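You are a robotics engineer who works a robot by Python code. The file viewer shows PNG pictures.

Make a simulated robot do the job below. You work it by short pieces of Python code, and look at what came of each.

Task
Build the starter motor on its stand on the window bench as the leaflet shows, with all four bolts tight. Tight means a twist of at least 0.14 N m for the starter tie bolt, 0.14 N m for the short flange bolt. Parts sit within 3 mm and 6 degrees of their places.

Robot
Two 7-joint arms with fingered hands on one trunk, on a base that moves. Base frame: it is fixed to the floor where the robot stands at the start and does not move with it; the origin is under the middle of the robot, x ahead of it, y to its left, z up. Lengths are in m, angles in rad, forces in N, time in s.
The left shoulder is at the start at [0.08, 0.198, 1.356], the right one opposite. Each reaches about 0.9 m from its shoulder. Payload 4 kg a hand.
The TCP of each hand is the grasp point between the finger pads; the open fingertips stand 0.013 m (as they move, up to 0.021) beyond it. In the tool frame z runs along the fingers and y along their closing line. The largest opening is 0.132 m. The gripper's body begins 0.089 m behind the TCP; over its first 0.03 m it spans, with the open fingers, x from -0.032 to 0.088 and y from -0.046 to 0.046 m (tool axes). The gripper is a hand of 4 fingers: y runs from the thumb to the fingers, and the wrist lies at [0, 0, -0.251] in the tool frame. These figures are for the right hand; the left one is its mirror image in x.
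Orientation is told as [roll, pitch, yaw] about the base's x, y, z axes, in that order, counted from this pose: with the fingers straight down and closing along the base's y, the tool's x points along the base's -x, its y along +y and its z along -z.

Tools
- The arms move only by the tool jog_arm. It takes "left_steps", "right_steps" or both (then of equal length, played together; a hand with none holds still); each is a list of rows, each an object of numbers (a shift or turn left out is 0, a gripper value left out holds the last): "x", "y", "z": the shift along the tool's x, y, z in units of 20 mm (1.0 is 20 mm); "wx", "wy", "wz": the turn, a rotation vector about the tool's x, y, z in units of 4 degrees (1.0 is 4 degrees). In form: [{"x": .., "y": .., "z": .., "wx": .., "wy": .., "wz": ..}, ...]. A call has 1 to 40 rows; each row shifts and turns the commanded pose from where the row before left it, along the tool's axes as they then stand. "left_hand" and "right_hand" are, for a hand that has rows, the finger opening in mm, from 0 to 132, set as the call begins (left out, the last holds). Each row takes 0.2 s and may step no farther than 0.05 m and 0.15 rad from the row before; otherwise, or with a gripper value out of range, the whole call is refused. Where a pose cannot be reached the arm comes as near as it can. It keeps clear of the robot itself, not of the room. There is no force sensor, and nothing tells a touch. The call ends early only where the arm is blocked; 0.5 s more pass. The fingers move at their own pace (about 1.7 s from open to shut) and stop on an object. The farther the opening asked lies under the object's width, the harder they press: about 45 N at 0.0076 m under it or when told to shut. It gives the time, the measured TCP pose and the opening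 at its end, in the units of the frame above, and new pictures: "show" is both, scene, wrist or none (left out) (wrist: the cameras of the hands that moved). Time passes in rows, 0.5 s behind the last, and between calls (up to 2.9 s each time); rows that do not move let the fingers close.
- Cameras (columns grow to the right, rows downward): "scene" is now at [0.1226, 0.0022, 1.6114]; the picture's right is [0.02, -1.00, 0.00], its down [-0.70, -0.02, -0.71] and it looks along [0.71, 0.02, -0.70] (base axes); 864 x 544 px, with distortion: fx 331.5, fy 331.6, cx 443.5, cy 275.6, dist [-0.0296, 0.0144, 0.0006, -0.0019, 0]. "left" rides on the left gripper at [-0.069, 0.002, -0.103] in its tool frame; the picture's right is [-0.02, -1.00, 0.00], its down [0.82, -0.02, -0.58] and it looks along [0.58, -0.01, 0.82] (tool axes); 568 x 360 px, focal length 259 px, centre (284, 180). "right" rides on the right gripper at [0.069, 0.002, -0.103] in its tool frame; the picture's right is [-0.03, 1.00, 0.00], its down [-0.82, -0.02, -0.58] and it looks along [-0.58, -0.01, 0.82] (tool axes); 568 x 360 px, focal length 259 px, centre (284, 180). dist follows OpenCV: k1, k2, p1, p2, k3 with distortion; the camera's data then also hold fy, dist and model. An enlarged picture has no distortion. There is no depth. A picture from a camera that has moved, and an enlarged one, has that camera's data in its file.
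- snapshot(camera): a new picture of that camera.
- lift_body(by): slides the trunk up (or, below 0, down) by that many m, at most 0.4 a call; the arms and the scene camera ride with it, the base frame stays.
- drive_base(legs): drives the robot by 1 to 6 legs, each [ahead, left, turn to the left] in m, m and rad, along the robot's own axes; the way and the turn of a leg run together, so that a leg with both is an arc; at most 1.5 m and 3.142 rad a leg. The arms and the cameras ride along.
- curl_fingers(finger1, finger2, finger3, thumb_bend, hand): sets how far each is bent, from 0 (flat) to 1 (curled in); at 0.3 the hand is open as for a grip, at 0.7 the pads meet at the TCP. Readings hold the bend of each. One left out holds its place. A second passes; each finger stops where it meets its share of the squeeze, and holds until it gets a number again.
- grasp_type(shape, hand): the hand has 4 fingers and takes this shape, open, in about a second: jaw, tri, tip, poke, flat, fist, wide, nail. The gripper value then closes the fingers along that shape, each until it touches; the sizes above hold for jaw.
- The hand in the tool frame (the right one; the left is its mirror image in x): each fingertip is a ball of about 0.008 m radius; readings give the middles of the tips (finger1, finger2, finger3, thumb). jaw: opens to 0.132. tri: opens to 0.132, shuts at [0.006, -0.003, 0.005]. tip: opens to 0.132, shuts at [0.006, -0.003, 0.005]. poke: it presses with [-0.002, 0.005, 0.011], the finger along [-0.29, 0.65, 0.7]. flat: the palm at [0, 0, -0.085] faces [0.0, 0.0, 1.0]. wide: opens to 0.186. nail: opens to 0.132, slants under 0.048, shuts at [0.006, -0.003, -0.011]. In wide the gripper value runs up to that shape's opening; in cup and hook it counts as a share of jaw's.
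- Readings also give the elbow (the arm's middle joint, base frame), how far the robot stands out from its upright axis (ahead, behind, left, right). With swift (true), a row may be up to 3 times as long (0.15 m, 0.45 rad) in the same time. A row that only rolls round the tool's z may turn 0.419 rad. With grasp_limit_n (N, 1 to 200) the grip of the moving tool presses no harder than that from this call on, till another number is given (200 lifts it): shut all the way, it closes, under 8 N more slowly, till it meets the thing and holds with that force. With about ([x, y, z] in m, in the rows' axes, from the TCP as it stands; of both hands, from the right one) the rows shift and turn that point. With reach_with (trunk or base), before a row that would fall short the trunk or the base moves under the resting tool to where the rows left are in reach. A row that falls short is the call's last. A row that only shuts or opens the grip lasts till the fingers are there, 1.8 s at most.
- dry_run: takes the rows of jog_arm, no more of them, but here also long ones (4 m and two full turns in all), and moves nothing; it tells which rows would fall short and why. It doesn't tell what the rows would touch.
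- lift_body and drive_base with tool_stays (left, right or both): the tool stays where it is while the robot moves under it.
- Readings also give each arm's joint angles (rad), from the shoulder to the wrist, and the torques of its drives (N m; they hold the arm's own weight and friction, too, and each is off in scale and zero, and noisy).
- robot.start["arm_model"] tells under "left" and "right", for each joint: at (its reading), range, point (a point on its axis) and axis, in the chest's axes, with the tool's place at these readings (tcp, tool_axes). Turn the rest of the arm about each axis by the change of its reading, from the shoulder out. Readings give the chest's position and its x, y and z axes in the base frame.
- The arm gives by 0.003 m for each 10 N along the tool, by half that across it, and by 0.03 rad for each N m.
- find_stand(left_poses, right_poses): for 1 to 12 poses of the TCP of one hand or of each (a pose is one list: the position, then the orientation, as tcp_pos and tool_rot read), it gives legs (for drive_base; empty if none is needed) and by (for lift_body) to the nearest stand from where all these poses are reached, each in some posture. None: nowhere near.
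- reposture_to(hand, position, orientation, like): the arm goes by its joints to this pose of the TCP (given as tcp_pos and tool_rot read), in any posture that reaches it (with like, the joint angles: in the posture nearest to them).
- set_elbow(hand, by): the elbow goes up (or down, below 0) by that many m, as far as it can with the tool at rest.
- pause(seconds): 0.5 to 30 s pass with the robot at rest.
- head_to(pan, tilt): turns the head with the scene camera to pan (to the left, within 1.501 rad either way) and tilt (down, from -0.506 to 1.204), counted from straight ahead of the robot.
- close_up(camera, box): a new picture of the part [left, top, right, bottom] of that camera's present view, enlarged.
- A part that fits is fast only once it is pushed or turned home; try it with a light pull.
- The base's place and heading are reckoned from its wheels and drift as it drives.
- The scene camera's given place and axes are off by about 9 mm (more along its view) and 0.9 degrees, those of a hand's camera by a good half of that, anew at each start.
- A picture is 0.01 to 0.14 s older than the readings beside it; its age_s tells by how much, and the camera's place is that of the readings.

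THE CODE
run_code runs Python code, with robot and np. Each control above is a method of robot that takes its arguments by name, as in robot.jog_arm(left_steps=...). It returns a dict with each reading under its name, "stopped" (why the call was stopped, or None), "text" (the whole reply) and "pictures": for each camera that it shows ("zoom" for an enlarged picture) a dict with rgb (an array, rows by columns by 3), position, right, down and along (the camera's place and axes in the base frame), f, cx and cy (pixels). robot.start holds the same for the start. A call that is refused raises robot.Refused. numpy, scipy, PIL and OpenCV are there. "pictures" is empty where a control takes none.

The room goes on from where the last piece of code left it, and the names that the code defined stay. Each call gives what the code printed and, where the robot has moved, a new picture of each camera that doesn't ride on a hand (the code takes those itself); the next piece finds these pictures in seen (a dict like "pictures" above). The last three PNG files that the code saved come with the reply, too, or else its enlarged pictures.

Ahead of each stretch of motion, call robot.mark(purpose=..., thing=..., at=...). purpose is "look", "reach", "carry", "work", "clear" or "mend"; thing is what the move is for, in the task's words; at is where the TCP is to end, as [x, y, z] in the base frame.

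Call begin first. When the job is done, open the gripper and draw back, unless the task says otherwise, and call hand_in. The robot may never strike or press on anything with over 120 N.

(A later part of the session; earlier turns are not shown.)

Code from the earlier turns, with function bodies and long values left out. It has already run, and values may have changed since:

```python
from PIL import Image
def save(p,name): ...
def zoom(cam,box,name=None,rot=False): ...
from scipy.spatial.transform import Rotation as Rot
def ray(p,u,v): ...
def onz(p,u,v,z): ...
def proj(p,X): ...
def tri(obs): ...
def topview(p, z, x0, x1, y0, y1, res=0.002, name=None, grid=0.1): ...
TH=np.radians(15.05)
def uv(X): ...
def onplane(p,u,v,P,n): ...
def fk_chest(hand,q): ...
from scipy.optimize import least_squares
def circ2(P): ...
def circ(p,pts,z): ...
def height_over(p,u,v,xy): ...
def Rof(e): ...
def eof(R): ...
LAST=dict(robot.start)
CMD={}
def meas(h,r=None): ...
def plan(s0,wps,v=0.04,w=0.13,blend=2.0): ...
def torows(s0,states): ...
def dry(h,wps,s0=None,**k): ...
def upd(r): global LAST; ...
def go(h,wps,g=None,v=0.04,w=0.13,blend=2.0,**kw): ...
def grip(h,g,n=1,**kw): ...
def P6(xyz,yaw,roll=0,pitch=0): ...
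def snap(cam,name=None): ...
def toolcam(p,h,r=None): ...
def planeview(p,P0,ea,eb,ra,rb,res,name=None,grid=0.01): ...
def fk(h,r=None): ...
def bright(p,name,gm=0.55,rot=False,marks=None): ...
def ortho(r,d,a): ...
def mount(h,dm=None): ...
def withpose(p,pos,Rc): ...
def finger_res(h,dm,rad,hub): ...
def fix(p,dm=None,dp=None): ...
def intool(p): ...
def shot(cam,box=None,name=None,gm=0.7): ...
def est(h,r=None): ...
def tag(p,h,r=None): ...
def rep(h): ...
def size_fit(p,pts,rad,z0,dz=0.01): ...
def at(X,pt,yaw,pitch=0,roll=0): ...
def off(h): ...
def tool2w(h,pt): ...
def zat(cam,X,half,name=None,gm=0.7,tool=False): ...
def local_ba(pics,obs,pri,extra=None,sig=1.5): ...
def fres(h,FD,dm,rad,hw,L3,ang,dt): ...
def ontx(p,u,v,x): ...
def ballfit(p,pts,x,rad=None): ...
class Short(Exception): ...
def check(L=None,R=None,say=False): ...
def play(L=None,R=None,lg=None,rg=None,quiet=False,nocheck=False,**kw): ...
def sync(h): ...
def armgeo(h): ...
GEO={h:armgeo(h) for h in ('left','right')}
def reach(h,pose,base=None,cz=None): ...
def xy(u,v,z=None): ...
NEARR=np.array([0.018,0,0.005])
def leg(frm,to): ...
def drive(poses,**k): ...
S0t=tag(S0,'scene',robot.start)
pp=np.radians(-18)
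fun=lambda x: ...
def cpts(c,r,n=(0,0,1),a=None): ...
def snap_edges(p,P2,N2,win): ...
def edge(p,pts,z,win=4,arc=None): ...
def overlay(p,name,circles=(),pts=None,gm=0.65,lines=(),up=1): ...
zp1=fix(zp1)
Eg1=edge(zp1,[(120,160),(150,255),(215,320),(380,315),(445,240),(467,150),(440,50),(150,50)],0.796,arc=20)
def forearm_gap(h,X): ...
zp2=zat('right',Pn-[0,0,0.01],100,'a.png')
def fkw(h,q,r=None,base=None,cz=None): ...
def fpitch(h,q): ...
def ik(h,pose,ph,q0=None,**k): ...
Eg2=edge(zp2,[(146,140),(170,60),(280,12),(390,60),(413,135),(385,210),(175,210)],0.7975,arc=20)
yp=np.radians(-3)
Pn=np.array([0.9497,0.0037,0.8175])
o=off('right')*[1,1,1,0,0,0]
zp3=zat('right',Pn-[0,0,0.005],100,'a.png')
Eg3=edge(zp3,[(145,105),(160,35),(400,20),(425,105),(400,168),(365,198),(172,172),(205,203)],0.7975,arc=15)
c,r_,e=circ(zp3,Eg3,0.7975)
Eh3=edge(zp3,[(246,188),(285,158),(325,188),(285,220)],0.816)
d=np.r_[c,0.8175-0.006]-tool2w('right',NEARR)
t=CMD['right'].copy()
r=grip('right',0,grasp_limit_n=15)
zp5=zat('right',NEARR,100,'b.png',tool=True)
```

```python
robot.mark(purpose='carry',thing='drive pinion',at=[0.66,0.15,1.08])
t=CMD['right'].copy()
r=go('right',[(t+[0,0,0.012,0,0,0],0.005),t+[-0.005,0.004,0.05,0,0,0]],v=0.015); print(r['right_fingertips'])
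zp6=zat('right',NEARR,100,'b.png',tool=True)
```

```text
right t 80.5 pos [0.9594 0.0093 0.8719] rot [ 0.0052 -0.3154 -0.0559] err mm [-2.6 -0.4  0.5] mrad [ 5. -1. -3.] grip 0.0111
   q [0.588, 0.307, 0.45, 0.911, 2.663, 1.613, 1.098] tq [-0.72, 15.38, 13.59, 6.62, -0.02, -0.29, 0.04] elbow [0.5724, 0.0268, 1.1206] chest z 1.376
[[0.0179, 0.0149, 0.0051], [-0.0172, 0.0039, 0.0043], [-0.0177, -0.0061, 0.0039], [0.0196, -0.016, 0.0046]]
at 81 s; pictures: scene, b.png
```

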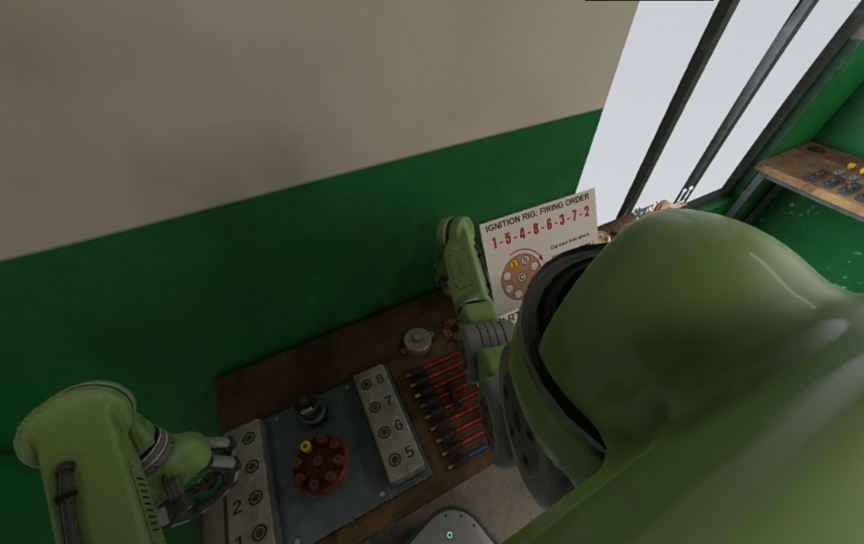

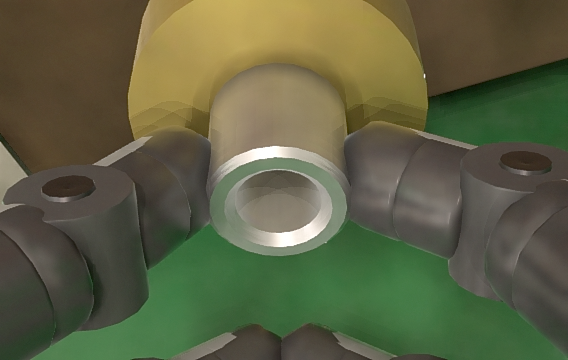

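```python
b=np.array([0,0,0.])
for tilt in (0,-18):
    print('tilt',tilt,' r:',np.round(np.arange(0.2,0.71,0.05),2))
    for dz in np.arange(-0.7,-0.09,0.05):
        row=[]
        for r_ in np.arange(0.2,0.71,0.05):
            o_=reach('right',P6([0.0805+r_,-0.1975,1.4+dz],0,0,np.radians(tilt)),b,1.4)[2]
            row.append('    .    ' if o_ is None else '%4d %4d'%o_)
        print('%.2f'%dz,'|'.join(row))
for nm,(u_,v_,z) in dict(fork=(743,323,0.765),gearA=(750,281,0.77),gearB=(758,297,0.77),sb1=(778,307,0.79),sb2=(786,305,0.79),disc=(703,261,0.765),yoke=(677,258,0.83),ring=(610,254,0.79),carrier=(654,233,0.85),arm=(675,226,0.89),tb1=(708,220,0.89),tb2=(717,218,0.89),sol=(732,284,0.82),bore=(688,295,0.85),br1=(647,316,0.765),br2=(665,329,0.765),T=(645,351,0.767),sock=(610,306,0.767)).items():
    print(nm,uv(onz(S0t,u_,v_,z)))
```

```text
tilt 0  r: [0.2  0.25 0.3  0.35 0.4  0.45 0.5  0.55 0.6  0.65 0.7 ]
-0.70  -51  -23| -47  -22| -44  -21| -42  -23| -41  -26| -45  -34|    .    |    .    |    .    |    .    |    .    
-0.65  -39  -14| -39  -12| -38  -12| -36  -12| -34  -15| -35  -19| -47  -30|    .    |    .    |    .    |    .    
-0.60  -22   -5| -28   -3| -28   -2| -30   -3| -28   -5| -27   -8| -29  -15|    .    |    .    |    .    |    .    
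-0.55  -11    4| -17    6| -17    7| -19    7| -22    5| -21    1| -22   -4| -26  -14|    .    |    .    |    .    
-0.50   -2   14|  -6   16|  -8   17|  -9   16| -13   14| -15   10| -15    5| -18   -3|    .    |    .    |    .    
-0.45    8   20|   4   20|   2   20|   1   20|  -3   20|  -9   19|  -9   14| -11    6| -17   -6|    .    |    .    
-0.40   17   20|  12   20|  11   20|  10   20|   7   20|   0   20|  -3   20|  -5   14| -10    4|    .    |    .    
-0.35     .    |  20   20|    .    |  19   20|  15   20|   9   20|   3   20|   1   20|  -3   11|    .    |    .    
-0.30     .    |    .    |    .    |    .    |    .    |  17   20|   9   20|   7   20|   2   18|    .    |    .    
-0.25     .    |    .    |    .    |    .    |    .    |    .    |  15   20|  12   20|   7   20|    .    |    .    
-0.20     .    |    .    |    .    |    .    |    .    |    .    |  20   20|  17   20|  12   20|    .    |    .    
-0.15     .    |    .    |    .    |    .    |    .    |    .    |    .    |    .    |  15   20|    .    |    .    
-0.10     .    |    .    |    .    |    .    |    .    |    .    |    .    |    .    |  18   20|    .    |    .    
tilt -18  r: [0.2  0.25 0.3  0.35 0.4  0.45 0.5  0.55 0.6  0.65 0.7 ]
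-0.70  -49  -30| -55  -27| -50  -25| -47  -24| -44  -24| -43  -27| -45  -32|    .    |    .    |    .    |    .    
-0.65  -33  -22| -37  -18| -42  -15| -42  -14| -38  -14| -36  -16| -36  -19| -38  -26|    .    |    .    |    .    
-0.60  -22  -14| -23   -9| -30   -6| -30   -5| -32   -5| -30   -6| -29   -8| -30  -13| -34  -23|    .    |    .    
-0.55  -13   -5| -12    0| -16    3| -20    5| -20    5| -24    4| -23    1| -23   -3| -25  -10|    .    |    .    
-0.50   -3    4|  -3    9|  -5   13| -11   14| -10   14| -13   13| -17   10| -16    6| -18    0| -22  -11|    .    
-0.45    6   14|   6   20|   4   23|  -1   24|  -1   24|  -3   22|  -8   19| -10   15| -11    9| -15    0|    .    
-0.40   16   23|  16   31|  13   35|   8   35|   8   34|   7   31|   2   27|  -4   23|  -5   17|  -8    8| -21   -8
-0.35   26   34|  25   38|  21   38|  18   38|  18   38|  15   38|  11   36|   2   30|   1   24|  -2   16|  -9    2
-0.30   37   38|  34   38|  29   38|  28   38|  27   38|  24   38|  19   38|  10   37|   7   31|   4   22|  -3   10
-0.25     .    |    .    |    .    |    .    |  36   38|  32   38|  26   38|  17   38|  12   37|   9   28|   2   15
-0.20     .    |    .    |    .    |    .    |    .    |    .    |  33   38|  23   38|  18   38|  14   33|   7   19
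-0.15     .    |    .    |    .    |    .    |    .    |    .    |  38   38|  27   38|  23   38|  18   36|  10   22
-0.10     .    |    .    |    .    |    .    |    .    |    .    |    .    |  31   38|  27   38|  22   38|   3   22
fork [ 0.5149 -1.1269  0.765 ]
gearA [ 0.6611 -1.3123  0.77  ]
gearB [ 0.5913 -1.27    0.77  ]
sb1 [ 0.5288 -1.2649  0.79  ]
sb2 [ 0.5294 -1.299   0.79  ]
disc [ 0.7971 -1.2363  0.765 ]
yoke [ 0.7813 -1.0629  0.83  ]
ring [ 0.8965 -0.8776  0.79  ]
carrier [ 0.9086 -1.0556  0.85  ]
arm [ 0.8857 -1.1094  0.89  ]
tb1 [ 0.889  -1.2639  0.89  ]
tb2 [ 0.8919 -1.3093  0.89  ]
sol [ 0.632 -1.163  0.82 ]
bore [ 0.6066 -0.9416  0.85  ]
br1 [ 0.6156 -0.8397  0.765 ]
br2 [ 0.5562 -0.8611  0.765 ]
T [ 0.501  -0.7434  0.767 ]
sock [ 0.6817 -0.7436  0.767 ]
at 81 s; pictures: none, as the robot has not moved
```

```python
def rob(x,y,z):
    b=LAST['robot x, y, heading']; c,s=np.cos(b[2]),np.sin(b[2]); return np.array([b[0]+c*x-s*y,b[1]+s*x+c*y,z])
hd=LAST['robot x, y, heading'][2]
robot.mark(purpose='carry',thing='drive pinion',at=list(xy(0.607,-0.942,0.88)))
r=go('right',[P6([0.90,0.07,0.97],np.radians(5),0,pp),P6([0.76,0.19,1.03],np.radians(22),0,pp),P6(rob(0.38,-0.17,1.02),hd,0,pp)],v=0.035); print(r['right_fingertips'])
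zp6=zat('right',NEARR,100,'b.png',tool=True)
upd(robot.head_to(pan=0.0,tilt=1.0))
r=drive([np.r_[xy(0.08,-0.05),TH],np.r_[xy(0.08,-0.86),TH]])
S3=shot('scene',None)
```

```text
right t 85.5 pos [0.6239 0.2042 1.0212] rot [ 0.001  -0.3161  0.5304] err mm [-1.7 -1.9  1.2] mrad [ 1. -2. -5.] grip 0.0111
   q [-0.091, -0.805, 1.045, 1.986, 2.155, 2.461, 0.702] tq [-0.32, 1.2, 9.46, 6.05, 0.05, -0.3, 0.04] elbow [0.3425, 0.0083, 1.1033] chest z 1.3741
[[0.0179, 0.0149, 0.0051], [-0.0172, 0.0039, 0.0043], [-0.0177, -0.0061, 0.0039], [0.0196, -0.016, 0.0046]]
[[-0.18514396148166268, -0.12456513054996442, -0.27232794757485346], [4.525624542244278e-17, -0.8099999999999999, 0.0]] -> [0.3259, -0.8115, 0.3] [ 0.104  -0.8683] None
at 95 s; pictures: scene, b.png
```

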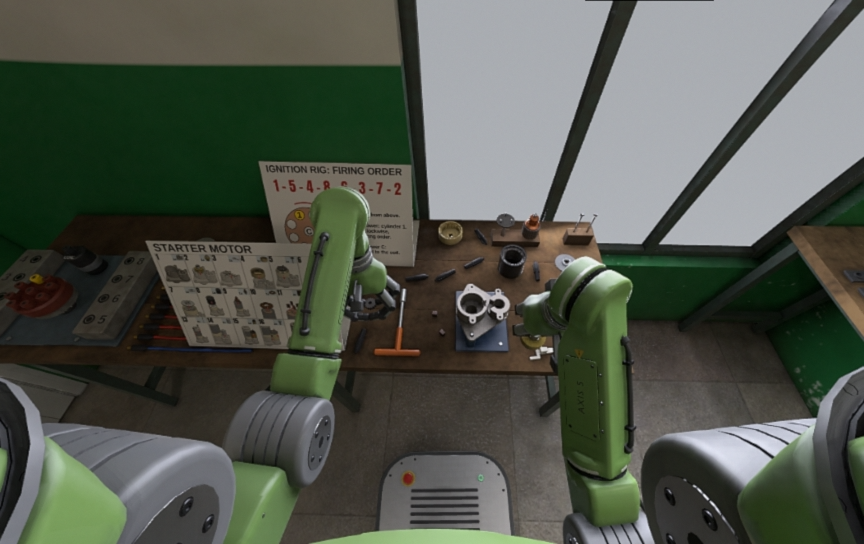

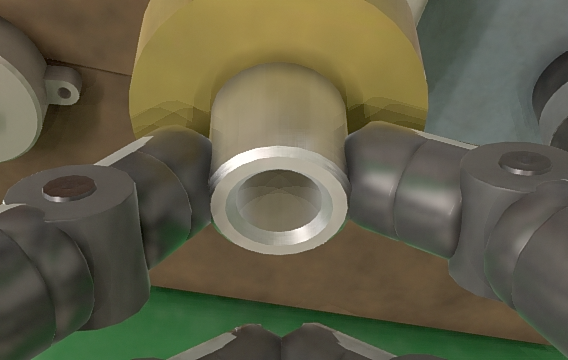

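```python
sa=shot('scene',[340,200,620,376],'a.png',0.8)
L4=shot('left',None,'l.png'); R4=shot('right',None,'r.png')
```

```text
at 98 s; pictures: a.png, l.png, r.png
```

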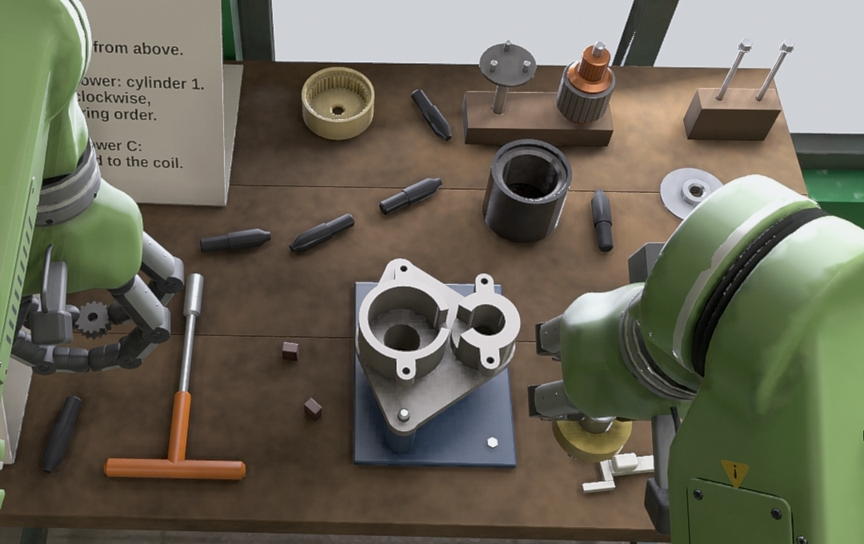

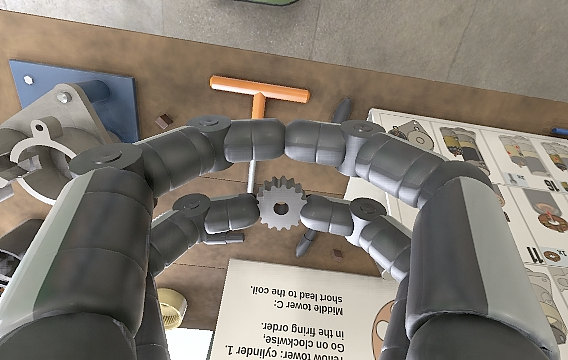

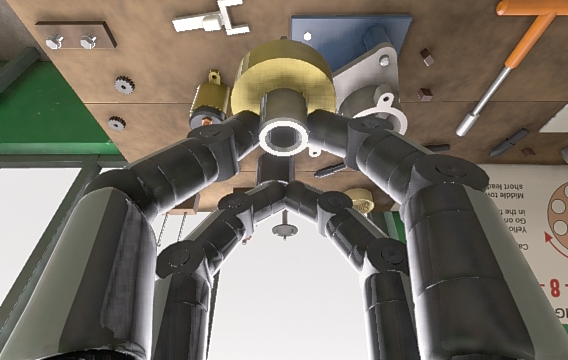

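```python
def zoomr(cam,box,name,gm=0.8):
    p=shot(cam,box); im=(255*(np.asarray(p['rgb'])/255.)**gm).astype(np.uint8); Image.fromarray(im).rotate(180).save(name); return p
a1=zoomr('left',[350,100,480,182],'a.png')
a2=zoomr('left',[280,210,420,299],'b.png')
a3=zoomr('right',[428,100,568,189],'c.png',0.7)
```

```text
at 100 s; pictures: a.png, b.png, c.png
```

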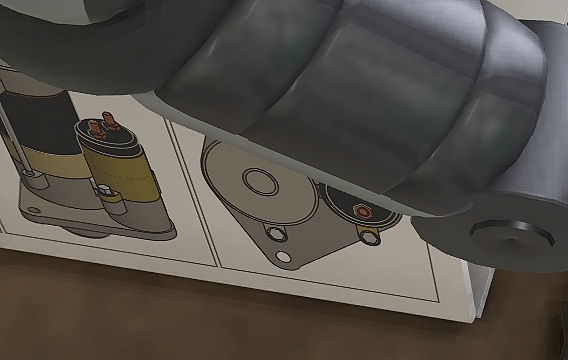

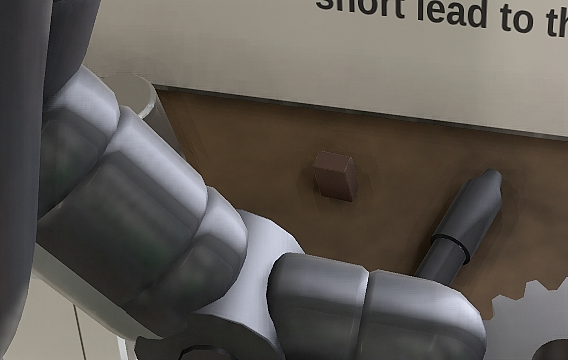

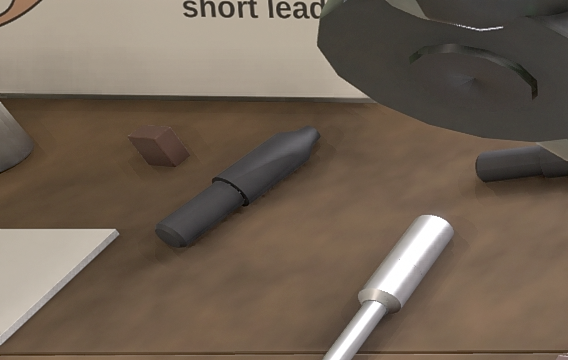

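```python
A=onz(S3,180,361.5,0.76);B=onz(S3,545,373.5,0.76); d=(A-B)[:2]; print('edge heading',np.degrees(np.arctan2(-d[0],d[1])),uv(A),uv(B))
A=onz(sa,5,513,0.76);B=onz(sa,650,526,0.76); d=(A-B)[:2]; print('edge heading',np.degrees(np.arctan2(-d[0],d[1])),uv(A),uv(B))
A=onz(sa,243,61,0.76);B=onz(sa,768,68,0.76); d=(A-B)[:2]; print('back edge heading',np.degrees(np.arctan2(-d[0],d[1])),uv(A),uv(B))
sh=shot('scene',[440,275,524,328],'a.png',0.9)
rh=shot('right',[340,80,430,137],'b.png',0.9)
lh=shot('left',[0,105,110,175],'c.png',0.9)
```

```text
edge heading 15.16368064099842 [ 0.4615 -0.1608  0.76  ] [ 0.4634 -1.1164  0.76  ]
edge heading 15.83736348456914 [ 0.4637 -0.5903  0.76  ] [ 0.4712 -1.1344  0.76  ]
back edge heading 15.975968211218417 [ 0.9791 -0.7542  0.76  ] [ 0.9886 -1.3381  0.76  ]
at 103 s; pictures: a.png, b.png, c.png
```

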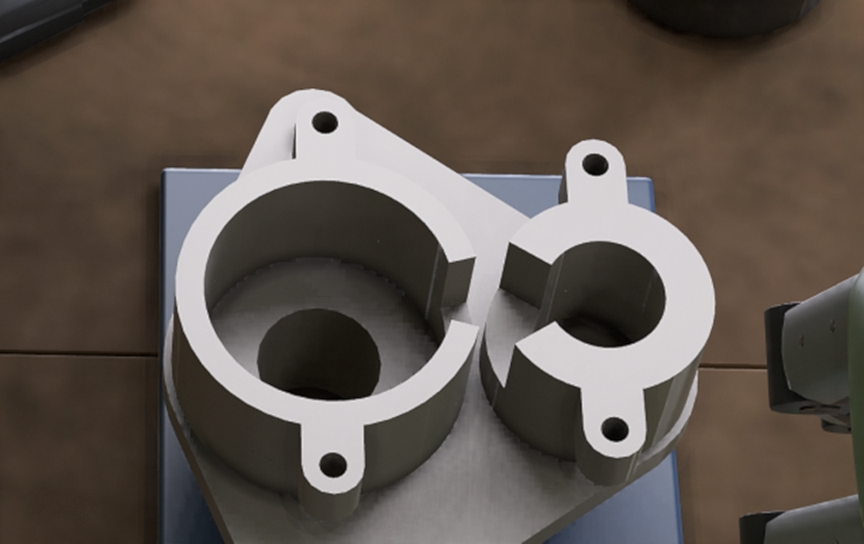

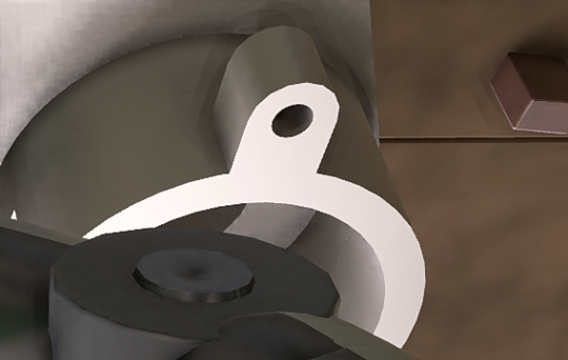

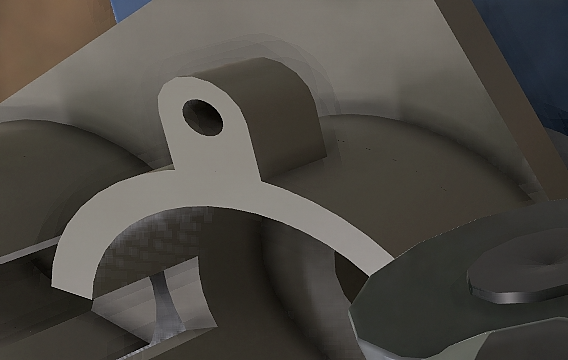

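```python
sh2=shot('scene',[425,305,515,362],'a.png',0.9)
rh2=shot('right',[285,0,435,95],'b.png',0.9)
lh2=shot('left',[0,45,170,153],'c.png',0.7)
```

```text
at 106 s; pictures: a.png, b.png, c.png
```

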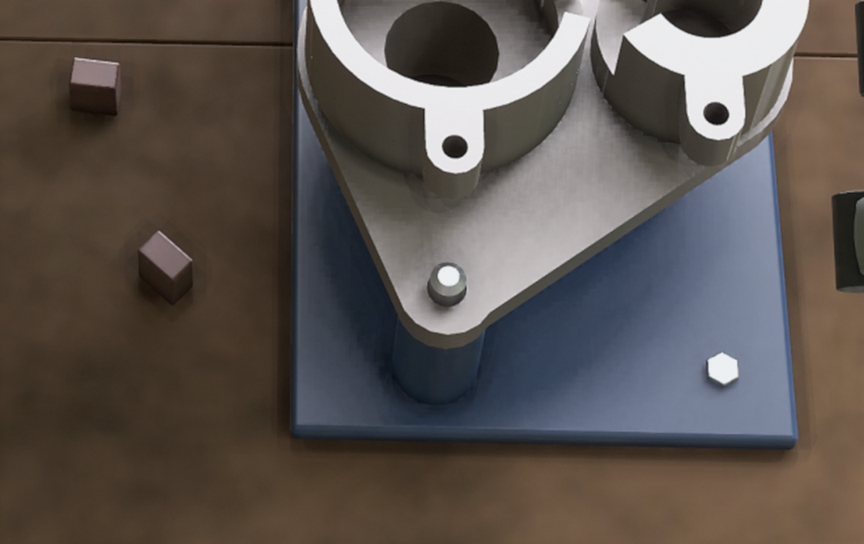

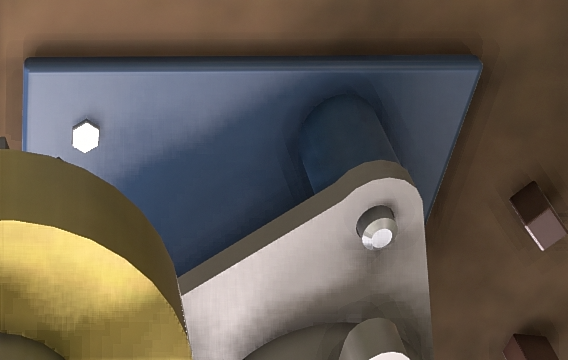

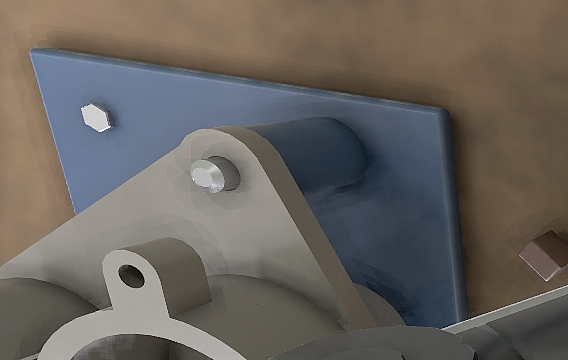

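```python
F={'ear':[(sh,333,464),(rh,292,120),(lh,203,117)],'pin':[(sh2,448,276),(rh2,381,238),(lh2,202,176)],'hex':[(sh2,722,368),(rh2,86,136),(lh2,95,117)]}
for k,o_ in F.items():
    X,e=tri(o_[1:]); X3,e3=tri(o_); print(k,'hands',X,e,'all',X3,e3,'scene on z',onz(*o_[0],X[2])-X)
zt=tri(F['ear'][1:])[0][2]
Eb=edge(sh,[(205,290),(240,210),(325,180),(410,210),(420,368),(330,399),(245,372)],zt,arc=20); print('bore',circ(sh,Eb,zt))
Eo=edge(sh,[(176,290),(205,205),(420,186),(460,228),(455,365),(400,410),(250,405),(195,355)],zt,arc=8); print('outer',circ(sh,Eo,zt))
Es=edge(sh,[(570,250),(610,241),(650,260),(665,295),(645,335),(605,347),(570,335)],zt,arc=15); print('sol',circ(sh,Es,zt))
E=np.array([onz(sh,u,v,zt) for u,v in [(333,464),(325,122),(615,429),(595,164)]]); print(E,np.linalg.norm(E[0]-E[1]),np.linalg.norm(E[2]-E[3]),np.linalg.norm(E[:2].mean(0)-E[2:].mean(0)),np.degrees(np.arctan2(*(E[1]-E[0])[1::-1])))
c=circ(sh,Eb,zt)[0]
for z in (0.80,0.81,0.82): print(z,circ(sh,[(215,310),(250,275),(320,257),(390,277),(425,315)],z),circ(sh,[(259,365),(275,325),(320,309),(362,325),(380,362)],z),c)
```

```text
ear hands [ 0.7825 -0.7461  0.8601] [0.0003, 0.0003] all [ 0.782  -0.7461  0.86  ] [0.0009, 0.0008, 0.0002] scene on z [-0.0015 -0.0001  0.    ]
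pin hands [ 0.7611 -0.7519  0.828 ] [0.0001, 0.0001] all [ 0.7605 -0.7521  0.8278] [0.0013, 0.0007, 0.0006] scene on z [-0.0021 -0.0006  0.    ]
hex hands [ 0.7822 -0.8293  0.7673] [0.0006, 0.0006] all [ 0.7819 -0.83    0.7668] [0.0014, 0.0007, 0.0011] scene on z [-0.0016 -0.0015  0.    ]
bore (array([ 0.827 , -0.7332]), np.float64(0.03095353417390144), np.float64(8.533550641567531e-05))
outer (array([ 0.8271, -0.7332]), np.float64(0.03815181317820016), np.float64(7.708378370866357e-05))
sol (array([ 0.8457, -0.7993]), np.float64(0.014928074898331749), np.float64(3.769380088762362e-05))
[[ 0.781  -0.7462  0.8601]
 [ 0.8734 -0.7205  0.8601]
 [ 0.81   -0.8093  0.8601]
 [ 0.8814 -0.7893  0.8601]] 0.09587093387886052 0.07415976310581207 0.06853566350191333 15.526655704289936
0.8 (array([ 0.8372, -0.7333]), np.float64(0.031734815979095735), np.float64(0.00020337165384777878)) (array([ 0.8368, -0.7329]), np.float64(0.016091380077156967), np.float64(0.00010238718023655456)) [ 0.827  -0.7332]
0.81 (array([ 0.8321, -0.7338]), np.float64(0.03134322150747617), np.float64(0.000200862131959269)) (array([ 0.8317, -0.7334]), np.float64(0.015892819118695303), np.float64(0.00010112376488313155)) [ 0.827  -0.7332]
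0.82 (array([ 0.8271, -0.7344]), np.float64(0.030951627035851585), np.float64(0.00019835261007080518)) (array([ 0.8267, -0.734 ]), np.float64(0.01569425816015501), np.float64(9.98603495297539e-05)) [ 0.827  -0.7332]
at 106 s; pictures: none, as the robot has not moved
```

```python
TH=np.radians(15.5); U=np.array([np.cos(TH),np.sin(TH),0]);V=np.array([-np.sin(TH),np.cos(TH),0])
HC=np.array([0.8285,-0.7332,0.860]); print(uv(HC))
hu,hv=uv(HC)[:2]
r=drive([np.r_[xy(hu-0.32,hv+0.035),TH]])
upd(robot.head_to(pan=0.0,tilt=1.15))
S4=shot('scene',None)
sh3=zat('scene',HC-0.03*V,50,'a.png',0.9)
print(est('left'),uv(est('left')[:3]),est('right'),uv(est('right')[:3]))
L5=shot('left',None,'l.png')
```

```text
[ 0.6024 -0.9279  0.86  ]
[[0.184880369878402, -0.026589974641688458, -0.0294739659408787]] -> [0.5111, -0.7852, 0.269] [ 0.2827 -0.8932] None
[ 0.8748 -0.5315  0.9888 -0.0012 -0.1609 -2.785 ] [ 0.701  -0.7459  0.9888] [ 0.9204 -0.8562  1.0211  0.0011 -0.3165  0.2573] [ 0.6582 -1.071   1.0211]
at 113 s; pictures: scene, a.png, l.png
```

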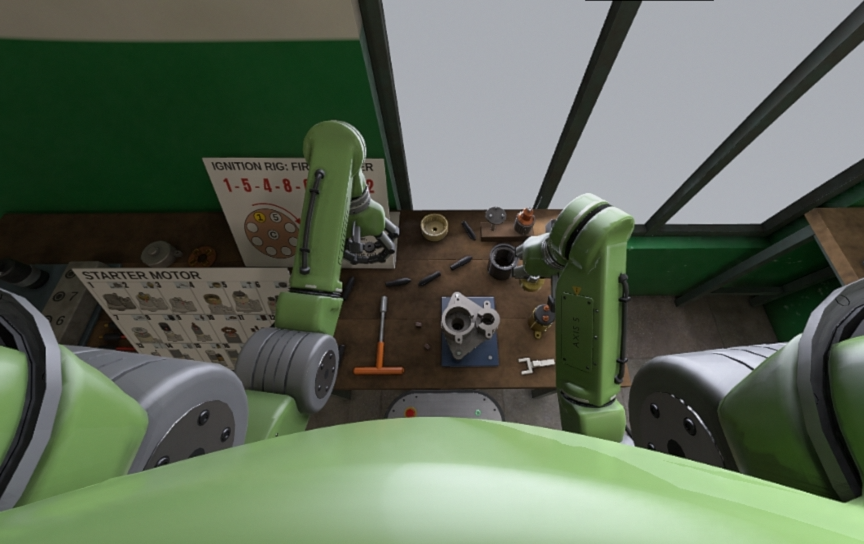

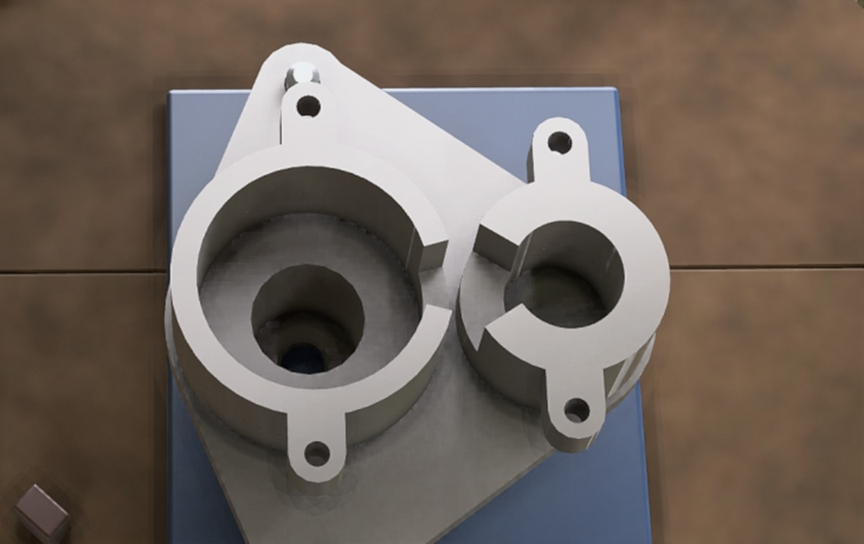

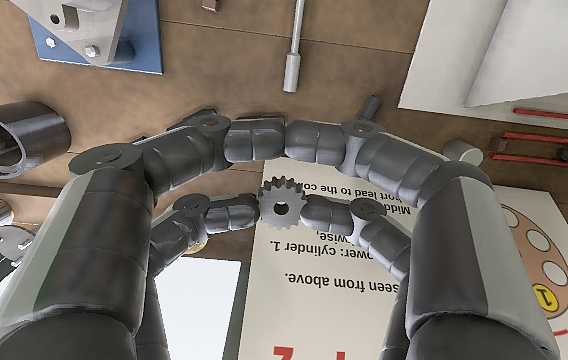

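```python
a4=zoomr('left',[428,95,568,184],'a.png',0.7)
zt=0.860
Eb=edge(sh3,[(197,278),(230,198),(308,165),(385,195),(395,352),(312,389),(230,357)],zt,arc=20); print('bore',circ(sh3,Eb,zt))
Es=edge(sh3,[(535,230),(570,221),(610,238),(624,275),(607,313),(570,328),(535,317)],zt,arc=15); print('sol',circ(sh3,Es,zt))
E=np.array([onz(sh3,u,v,zt) for u,v in [(317,454),(308,106),(577,410),(560,142)]]); print(E,np.degrees(np.arctan2(*(E[1]-E[0])[1::-1])),np.degrees(np.arctan2(*(E[3]-E[2])[1::-1])))
lh3=shot('left',[20,0,130,70],'b.png'); 
R5=shot('right',None,'r.png')
```

```text
bore (array([ 0.8266, -0.7325]), np.float64(0.03107975011095645), np.float64(5.27316840283105e-05))
sol (array([ 0.8452, -0.7987]), np.float64(0.014990223803203463), np.float64(3.4896720853970156e-05))
[[ 0.78   -0.7457  0.86  ]
 [ 0.8731 -0.7196  0.86  ]
 [ 0.8094 -0.8088  0.86  ]
 [ 0.8811 -0.7887  0.86  ]] 15.660074378553896 15.636820191116982
at 116 s; pictures: a.png, b.png, r.png
```

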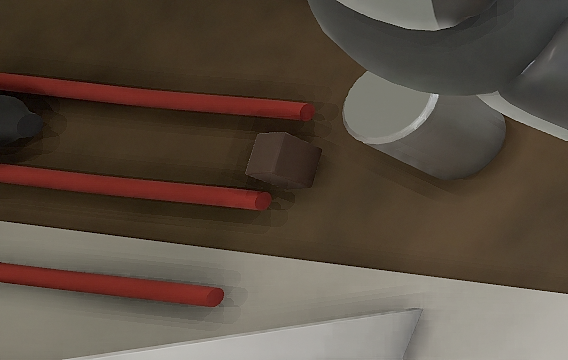

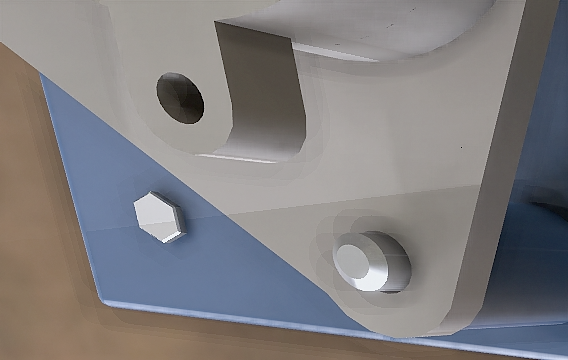

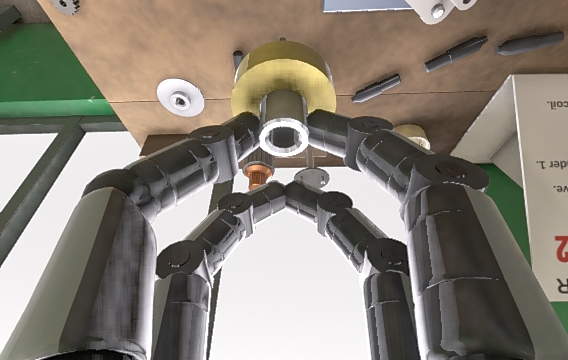

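```python
PL=onz(a4,177,251,0.80); B4=onz(a4,297,207,0.776); B3=onz(a2,567-334,359-160,0.776); print(uv(PL),uv(B4),uv(B3))
def axis_of(t): return Rot.from_rotvec([t[0],t[1],0]).apply([0,0,1.])
def fitpart(pics,model,c0,tilt0=(0,0),ts=0.05,zs_=1.0,wins=(8,4,2.5),name=None,say=True,free=None,up=1):
    """model: list of (radius, height along the axis, arcs); arcs: list of (from,to) degrees, 0 = the side that faces the camera."""
    if isinstance(pics,dict): pics=[pics]
    free=free or []; model=[list(m) for m in model]
    x=np.r_[c0,tilt0,[model[i][j] for i,j in free]].astype(float); x0=x.copy()
    def mod(x):
        M=[list(m) for m in model]
        for (i,j),val in zip(free,x[5:]): M[i][j]=val
        return M
    for w_ in wins:
        data=[]; n=axis_of(x[3:5])
        for p in pics:
            d=np.asarray(p['position'])-x[:3]; a0=np.arctan2(d[1],d[0])
            for i,(r_,h_,arcs) in enumerate(mod(x)):
                a=np.concatenate([np.radians(np.arange(f,t,3.)) for f,t in (arcs or [(0,360)])])+a0
                C=x[:3]+n*h_; P2=proj(p,cpts(C,r_,n,a)); T2=proj(p,cpts(C,r_,n,a+0.01))-P2; N2=np.c_[T2[:,1],-T2[:,0]]; N2/=np.linalg.norm(N2,axis=1)[:,None]
                E,k=snap_edges(p,P2,N2,w_)
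                if len(E): data.append((p,i,a[k],E,N2[k]))
        def f(x):
            n=axis_of(x[3:5]); M=mod(x)
            out=[((proj(p,cpts(x[:3]+n*M[i][1],M[i][0],n,a))-E)*N).sum(1) for p,i,a,E,N in data]
            return np.concatenate(out)
        def g(x):
            e=f(x); return np.r_[np.sign(e)*np.sqrt(np.log1p((e/0.6)**2))*0.6,(x[3:5]-x0[3:5])/ts*2,(x[2]-x0[2])/zs_*2]
        s=least_squares(g,x,x_scale=np.r_[[0.001]*3,0.01,0.01,[0.001]*len(free)]); x=s.x
    e=f(x); n=axis_of(x[3:5])
    if say: print('fit',np.round(x[:3],5),'tilt deg',np.round(np.degrees(x[3:5]),2),'free',np.round(x[5:]*1000,2),'inliers %d/%d rms %.2f'%((abs(e)<1).sum(),len(e),np.sqrt(np.mean(e[abs(e)<1]**2))))
    if name: overlay(pics[0],name,[(x[:3]+n*h_,r_,n) for r_,h_,_ in mod(x)],up=up)
    return x
PIN=[(0.024,-0.020,[(-75,75)]),(0.0063,-0.0015,None),(0.0097,0,None)]
x=fitpart([zp3],[(0.024,-0.020,[(45,130),(-130,-45)]),PIN[1],PIN[2]],[0.9487,0.0039,0.8175],ts=1e-4,free=[(1,0),(1,1),(2,0),(0,1)],name='a.png')
```

```text
[ 0.7437 -0.5052  0.8   ] [ 0.7321 -0.4532  0.776 ] [ 0.7469 -0.5851  0.776 ]
fit [0.9488 0.0037 0.8177] tilt deg [0. 0.] free [  6.3   -1.59   9.93 -20.26] inliers 278/294 rms 0.35
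at 116 s; pictures: a.png
```

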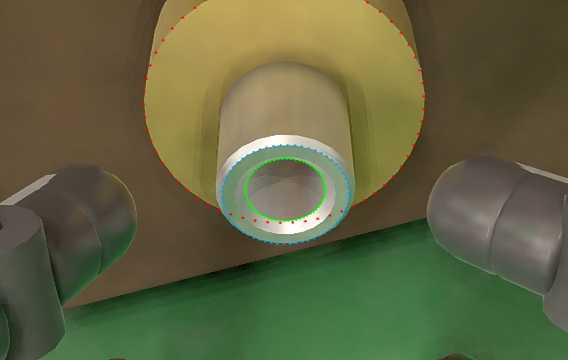

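```python
PIN=[(0.024,-0.02026,[(-80,80)]),(0.0063,-0.00159,None),(0.00993,0,None)]
HC=np.array([0.8282,-0.7325,0.860])
PT=Rof(zp5['tcp'][3:]).T@(np.array([0.9488,0.0037,0.8177])-zp5['tcp'][:3]); print('in tool',PT)
o=off('right')*[1,1,1,0,0,0]
robot.mark(purpose='carry',thing='drive pinion',at=list(at(HC+[0,0,0.006],PT,TH,pp)[:3]))
r=go('right',[at(HC+[0.01,-0.02,0.11],PT,TH,pp),at(HC+[0,0,0.072],PT,TH,pp)],v=0.025)
R6=shot('right',None,'r.png',0.9)
pa=zat('right',tool2w('right',PT)-[0,0,0.035],130,None)
x=fitpart(pa,PIN,tool2w('right',PT),name='a.png')
```

```text
in tool [ 0.0169 -0.0014 -0.0004]
right t 119.1 pos [ 0.8418 -0.7252  0.9367] rot [ 0.0023 -0.3117  0.2686] err mm [-1.6  1.7 -0.2] mrad [ 2.  3. -2.] grip 0.0112
   q [-0.752, -0.574, 0.641, 1.997, 2.082, 2.302, 1.4] tq [-0.42, 2.29, 9.48, 6.2, -0.13, -0.45, -0.01] elbow [0.618, -0.9886, 1.0626] chest z 1.3693
fit [ 0.8271 -0.7301  0.9326] tilt deg [ 0.27 -0.79] free [] inliers 252/288 rms 0.34
at 120 s; pictures: scene, r.png, a.png
```

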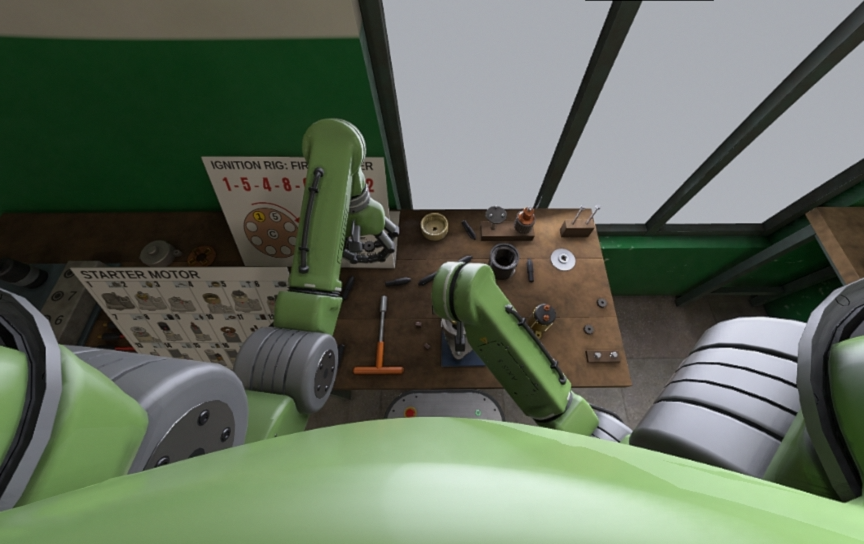

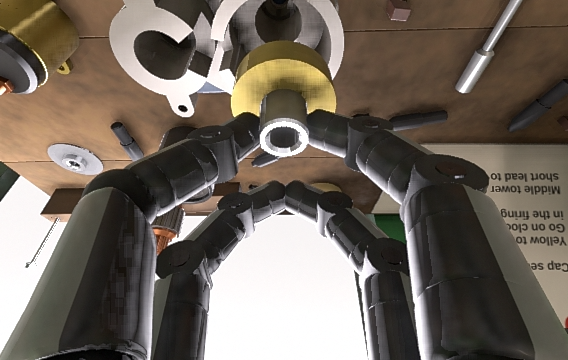

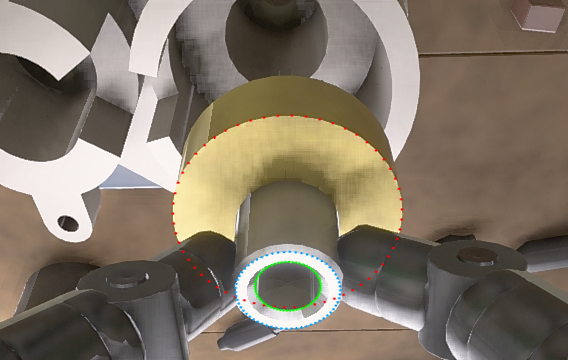

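```python
ph1=shot('right',[100,0,360,165])
xh=fitpart(ph1,[(0.031,0,[(20,100),(-70,-20)]),(0.0381,0,[(40,120),(-65,-40)])],HC,ts=1e-4,zs_=0.003,wins=(10,4,2.5),name='a.png')
xs=fitpart(ph1,[(0.015,0,[(20,300)])],HC-0.0687*V,ts=1e-4,zs_=0.001,wins=(10,4,2.5))
print(uv(xh[:3]),uv(xs[:3]))
sA=shot('scene',[470,195,620,289],'b.png',0.9); sB=shot('scene',[510,285,640,367],'c.png',0.9)
```

```text
fit [ 0.8287 -0.733   0.8609] tilt deg [0. 0.] free [] inliers 51/61 rms 0.22
fit [ 0.8471 -0.799   0.8598] tilt deg [0. 0.] free [] inliers 90/94 rms 0.25
[ 0.6027 -0.9278  0.8609] [ 0.6028 -0.9963  0.8598]
at 123 s; pictures: a.png, b.png, c.png
```

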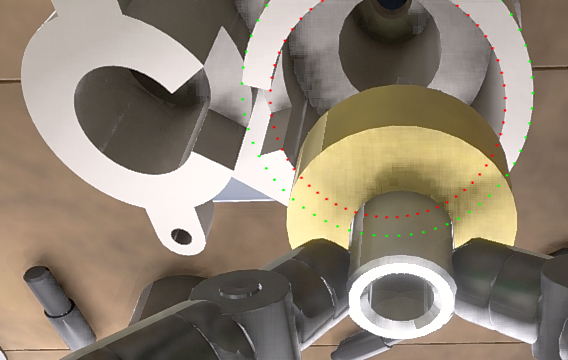

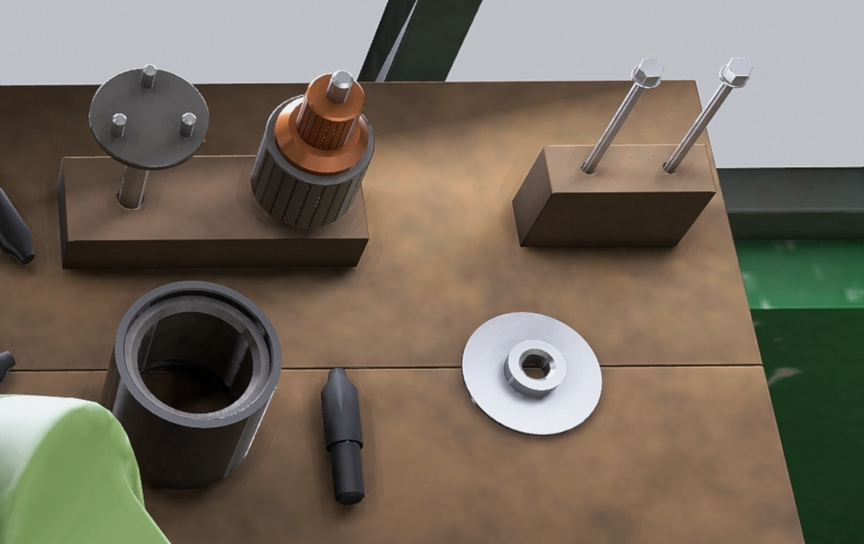

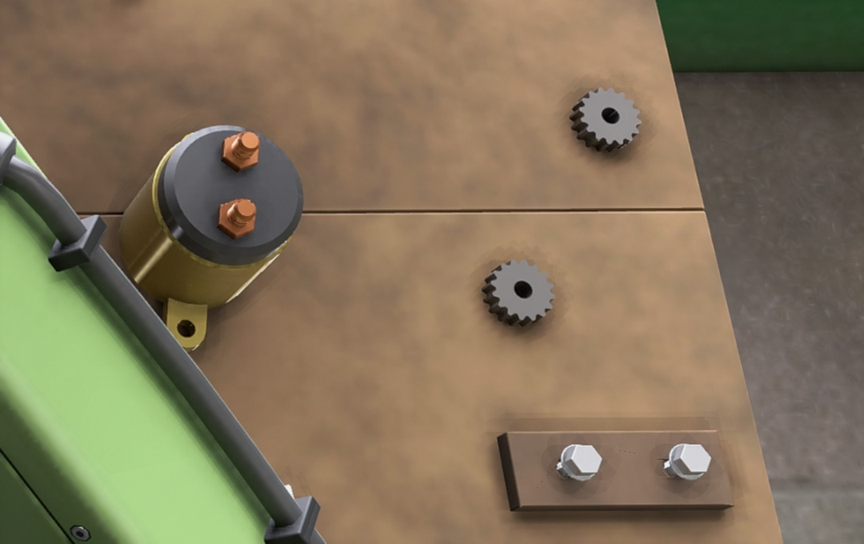

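```python
HC=np.array([0.8287,-0.7329,0.860]); SC=np.array([0.8471,-0.7990,0.860])
d=np.r_[0.8283,-0.7331,0.8675]-x[:3]; t=CMD['right'].copy()
r=go('right',[(t+np.r_[d[:2],-0.012,0,0,0],0.008),(t+np.r_[d[:2],d[2]+0.012,0,0,0],0.014),(t+np.r_[d,0,0,0],0.006)])
pa=zat('right',tool2w('right',PT)-[0,0,0.01],130,None)
x=fitpart(pa,PIN,tool2w('right',PT),name='a.png')
xh=fitpart(pa,[(0.031,0,[(-70,70)]),(0.0381,0,[(20,70),(-65,-20)])],HC,ts=1e-4,zs_=0.003,name='b.png')
```

```text
right t 127.8 pos [ 0.8427 -0.7284  0.8719] rot [ 0.0019 -0.3118  0.2691] err mm [-1.9  1.5  0.1] mrad [ 2.  2. -1.] grip 0.0112
   q [-0.742, -0.525, 0.44, 1.96, 2.267, 2.007, 1.607] tq [-0.41, 3.2, 8.54, 5.91, -0.16, -0.33, -0.01] elbow [0.6074, -1.0064, 1.0549] chest z 1.3693
fit [ 0.8278 -0.7335  0.8679] tilt deg [ 0.33 -0.32] free [] inliers 237/269 rms 0.32
fit [ 0.8295 -0.7329  0.8618] tilt deg [0. 0.] free [] inliers 77/78 rms 0.32
at 128 s; pictures: scene, a.png, b.png
```

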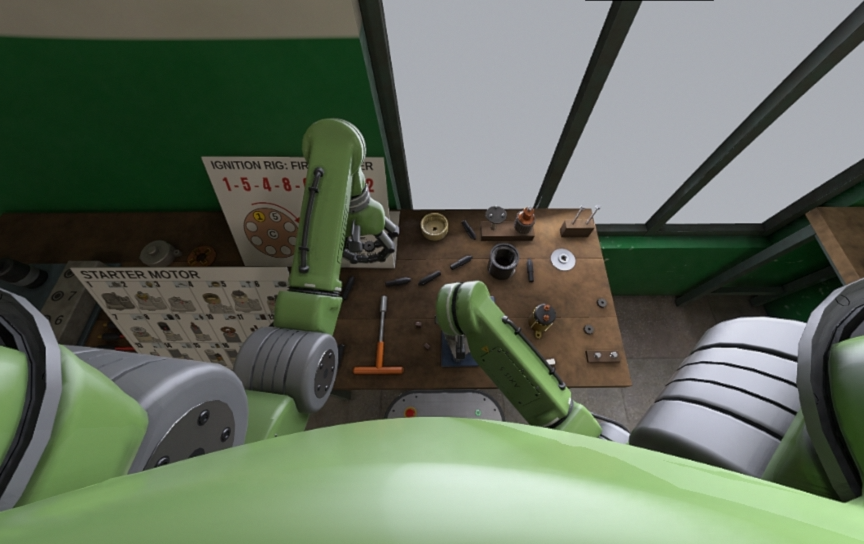

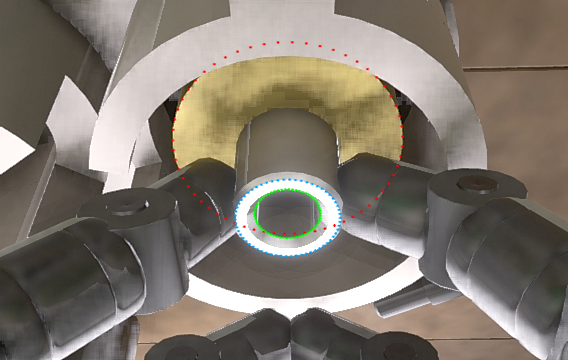

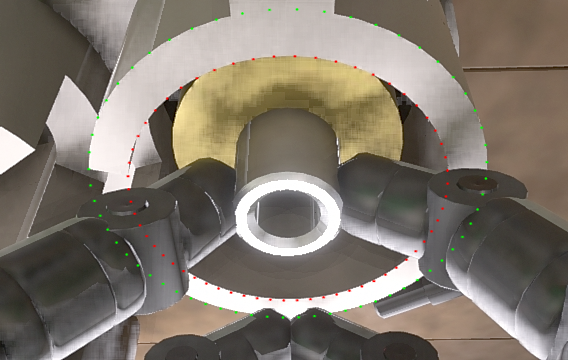

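```python
xh=fitpart(pa,[(0.031,0,[(-70,70),(140,220)]),(0.0381,0,[(20,70),(-65,-20),(150,165),(195,210)])],HC,ts=1e-4,zs_=0.003)
d=xh[:3]-x[:3]; d[2]=-0.003; d[:2]=np.clip(d[:2],-0.002,0.002); print(d)
r=go('right',[CMD['right']+np.r_[d,0,0,0]],v=0.003,blend=1)
robot.mark(purpose='clear',thing='drive pinion',at=list(CMD['right'][:3]+[0,0,0.05]))
r=grip('right',28,n=2); print(r['right_fingertips'])
pa=zat('right',HC,130,None)
x=fitpart(pa,[PIN[1],PIN[2]],HC-[0,0,0.004],wins=(14,6,3),name='a.png')
```

```text
fit [ 0.8297 -0.7329  0.8613] tilt deg [0. 0.] free [] inliers 108/114 rms 0.37
[ 0.0019  0.0006 -0.003 ]
right t 131.1 pos [ 0.8446 -0.7275  0.8698] rot [ 0.002  -0.3127  0.2692] err mm [-1.8  1.8  1.1] mrad [ 2.  1. -1.] grip 0.0112
   q [-0.735, -0.517, 0.436, 1.951, 2.274, 1.998, 1.606] tq [-0.55, 2.37, 7.91, 5.21, -0.2, -0.29, -0.01] elbow [0.6075, -1.0051, 1.0542] chest z 1.3693
right t 132.9 pos [ 0.8459 -0.7297  0.8714] rot [ 0.004  -0.3162  0.2696] err mm [-0.6 -0.5  2.7] mrad [ 4. -2. -1.] grip 0.0298
   q [-0.73, -0.52, 0.433, 1.957, 2.279, 1.991, 1.604] tq [-2.01, 1.67, 7.24, 5.23, 0.75, 0.11, 0.08] elbow [0.605, -1.0073, 1.0553] chest z 1.3712
[[0.0181, 0.0205, 0.0034], [-0.0179, 0.0228, 0.0048], [-0.0181, -0.022, 0.0049], [0.0177, -0.0219, 0.0051]]
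fit [ 0.8294 -0.7322  0.855 ] tilt deg [-1.14  0.81] free [] inliers 84/167 rms 0.53
at 133 s; pictures: scene, a.png
```

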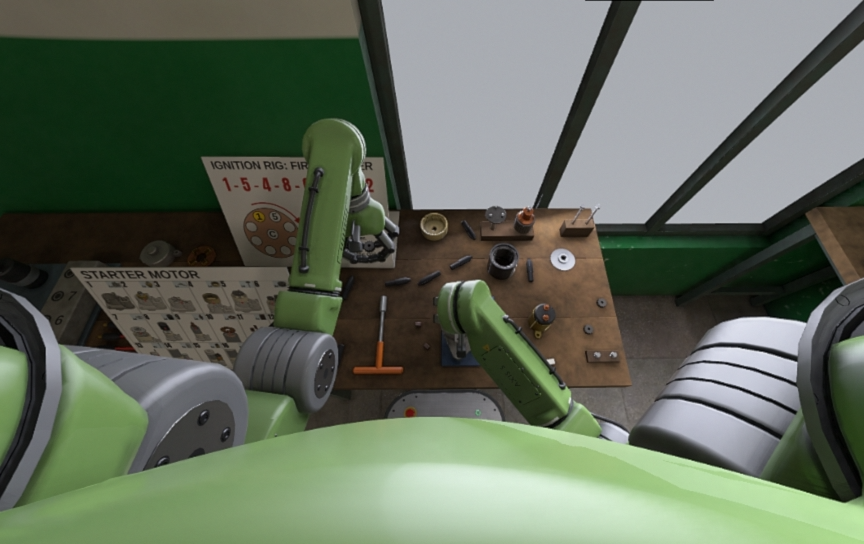

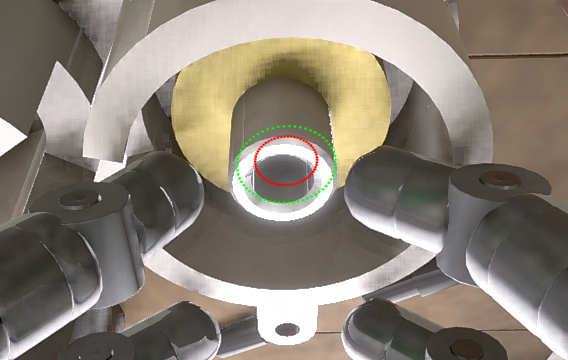

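```python
r=go('right',[(CMD['right']+[0,0,0.008,0,0,0],0.006),CMD['right']+[0,0,0.04,0,0,0]],v=0.015)
pa=zat('right',HC,105,None,0.9)
xh=fitpart(pa,[(0.031,0,[(-70,70),(110,250)]),(0.0381,0,[(20,70),(-65,-20),(120,165),(195,240)])],HC,ts=1e-4,zs_=0.003)
x=fitpart(pa,[(0.024,-0.02026,[(70,130),(-130,-70)]),PIN[1],PIN[2]],xh[:3]-[0,0,0.002],wins=(10,5,2.5),name='a.png')
bright(pa,'b.png',1.2)
```

```text
right t 137.1 pos [ 0.8445 -0.7274  0.9101] rot [ 0.0018 -0.3155  0.2692] err mm [-2.   1.8  1.4] mrad [ 2. -1. -1.] grip 0.029
   q [-0.733, -0.546, 0.536, 1.995, 2.176, 2.166, 1.485] tq [-1.58, 1.71, 7.43, 5.33, -0.2, -0.14, -0.03] elbow [0.6124, -0.9986, 1.0557] chest z 1.3711
fit [ 0.8278 -0.7322  0.8623] tilt deg [0. 0.] free [] inliers 118/124 rms 0.33
fit [ 0.829  -0.7327  0.8595] tilt deg [ 0.27 -0.01] free [] inliers 273/280 rms 0.28
at 138 s; pictures: scene, a.png, b.png
```

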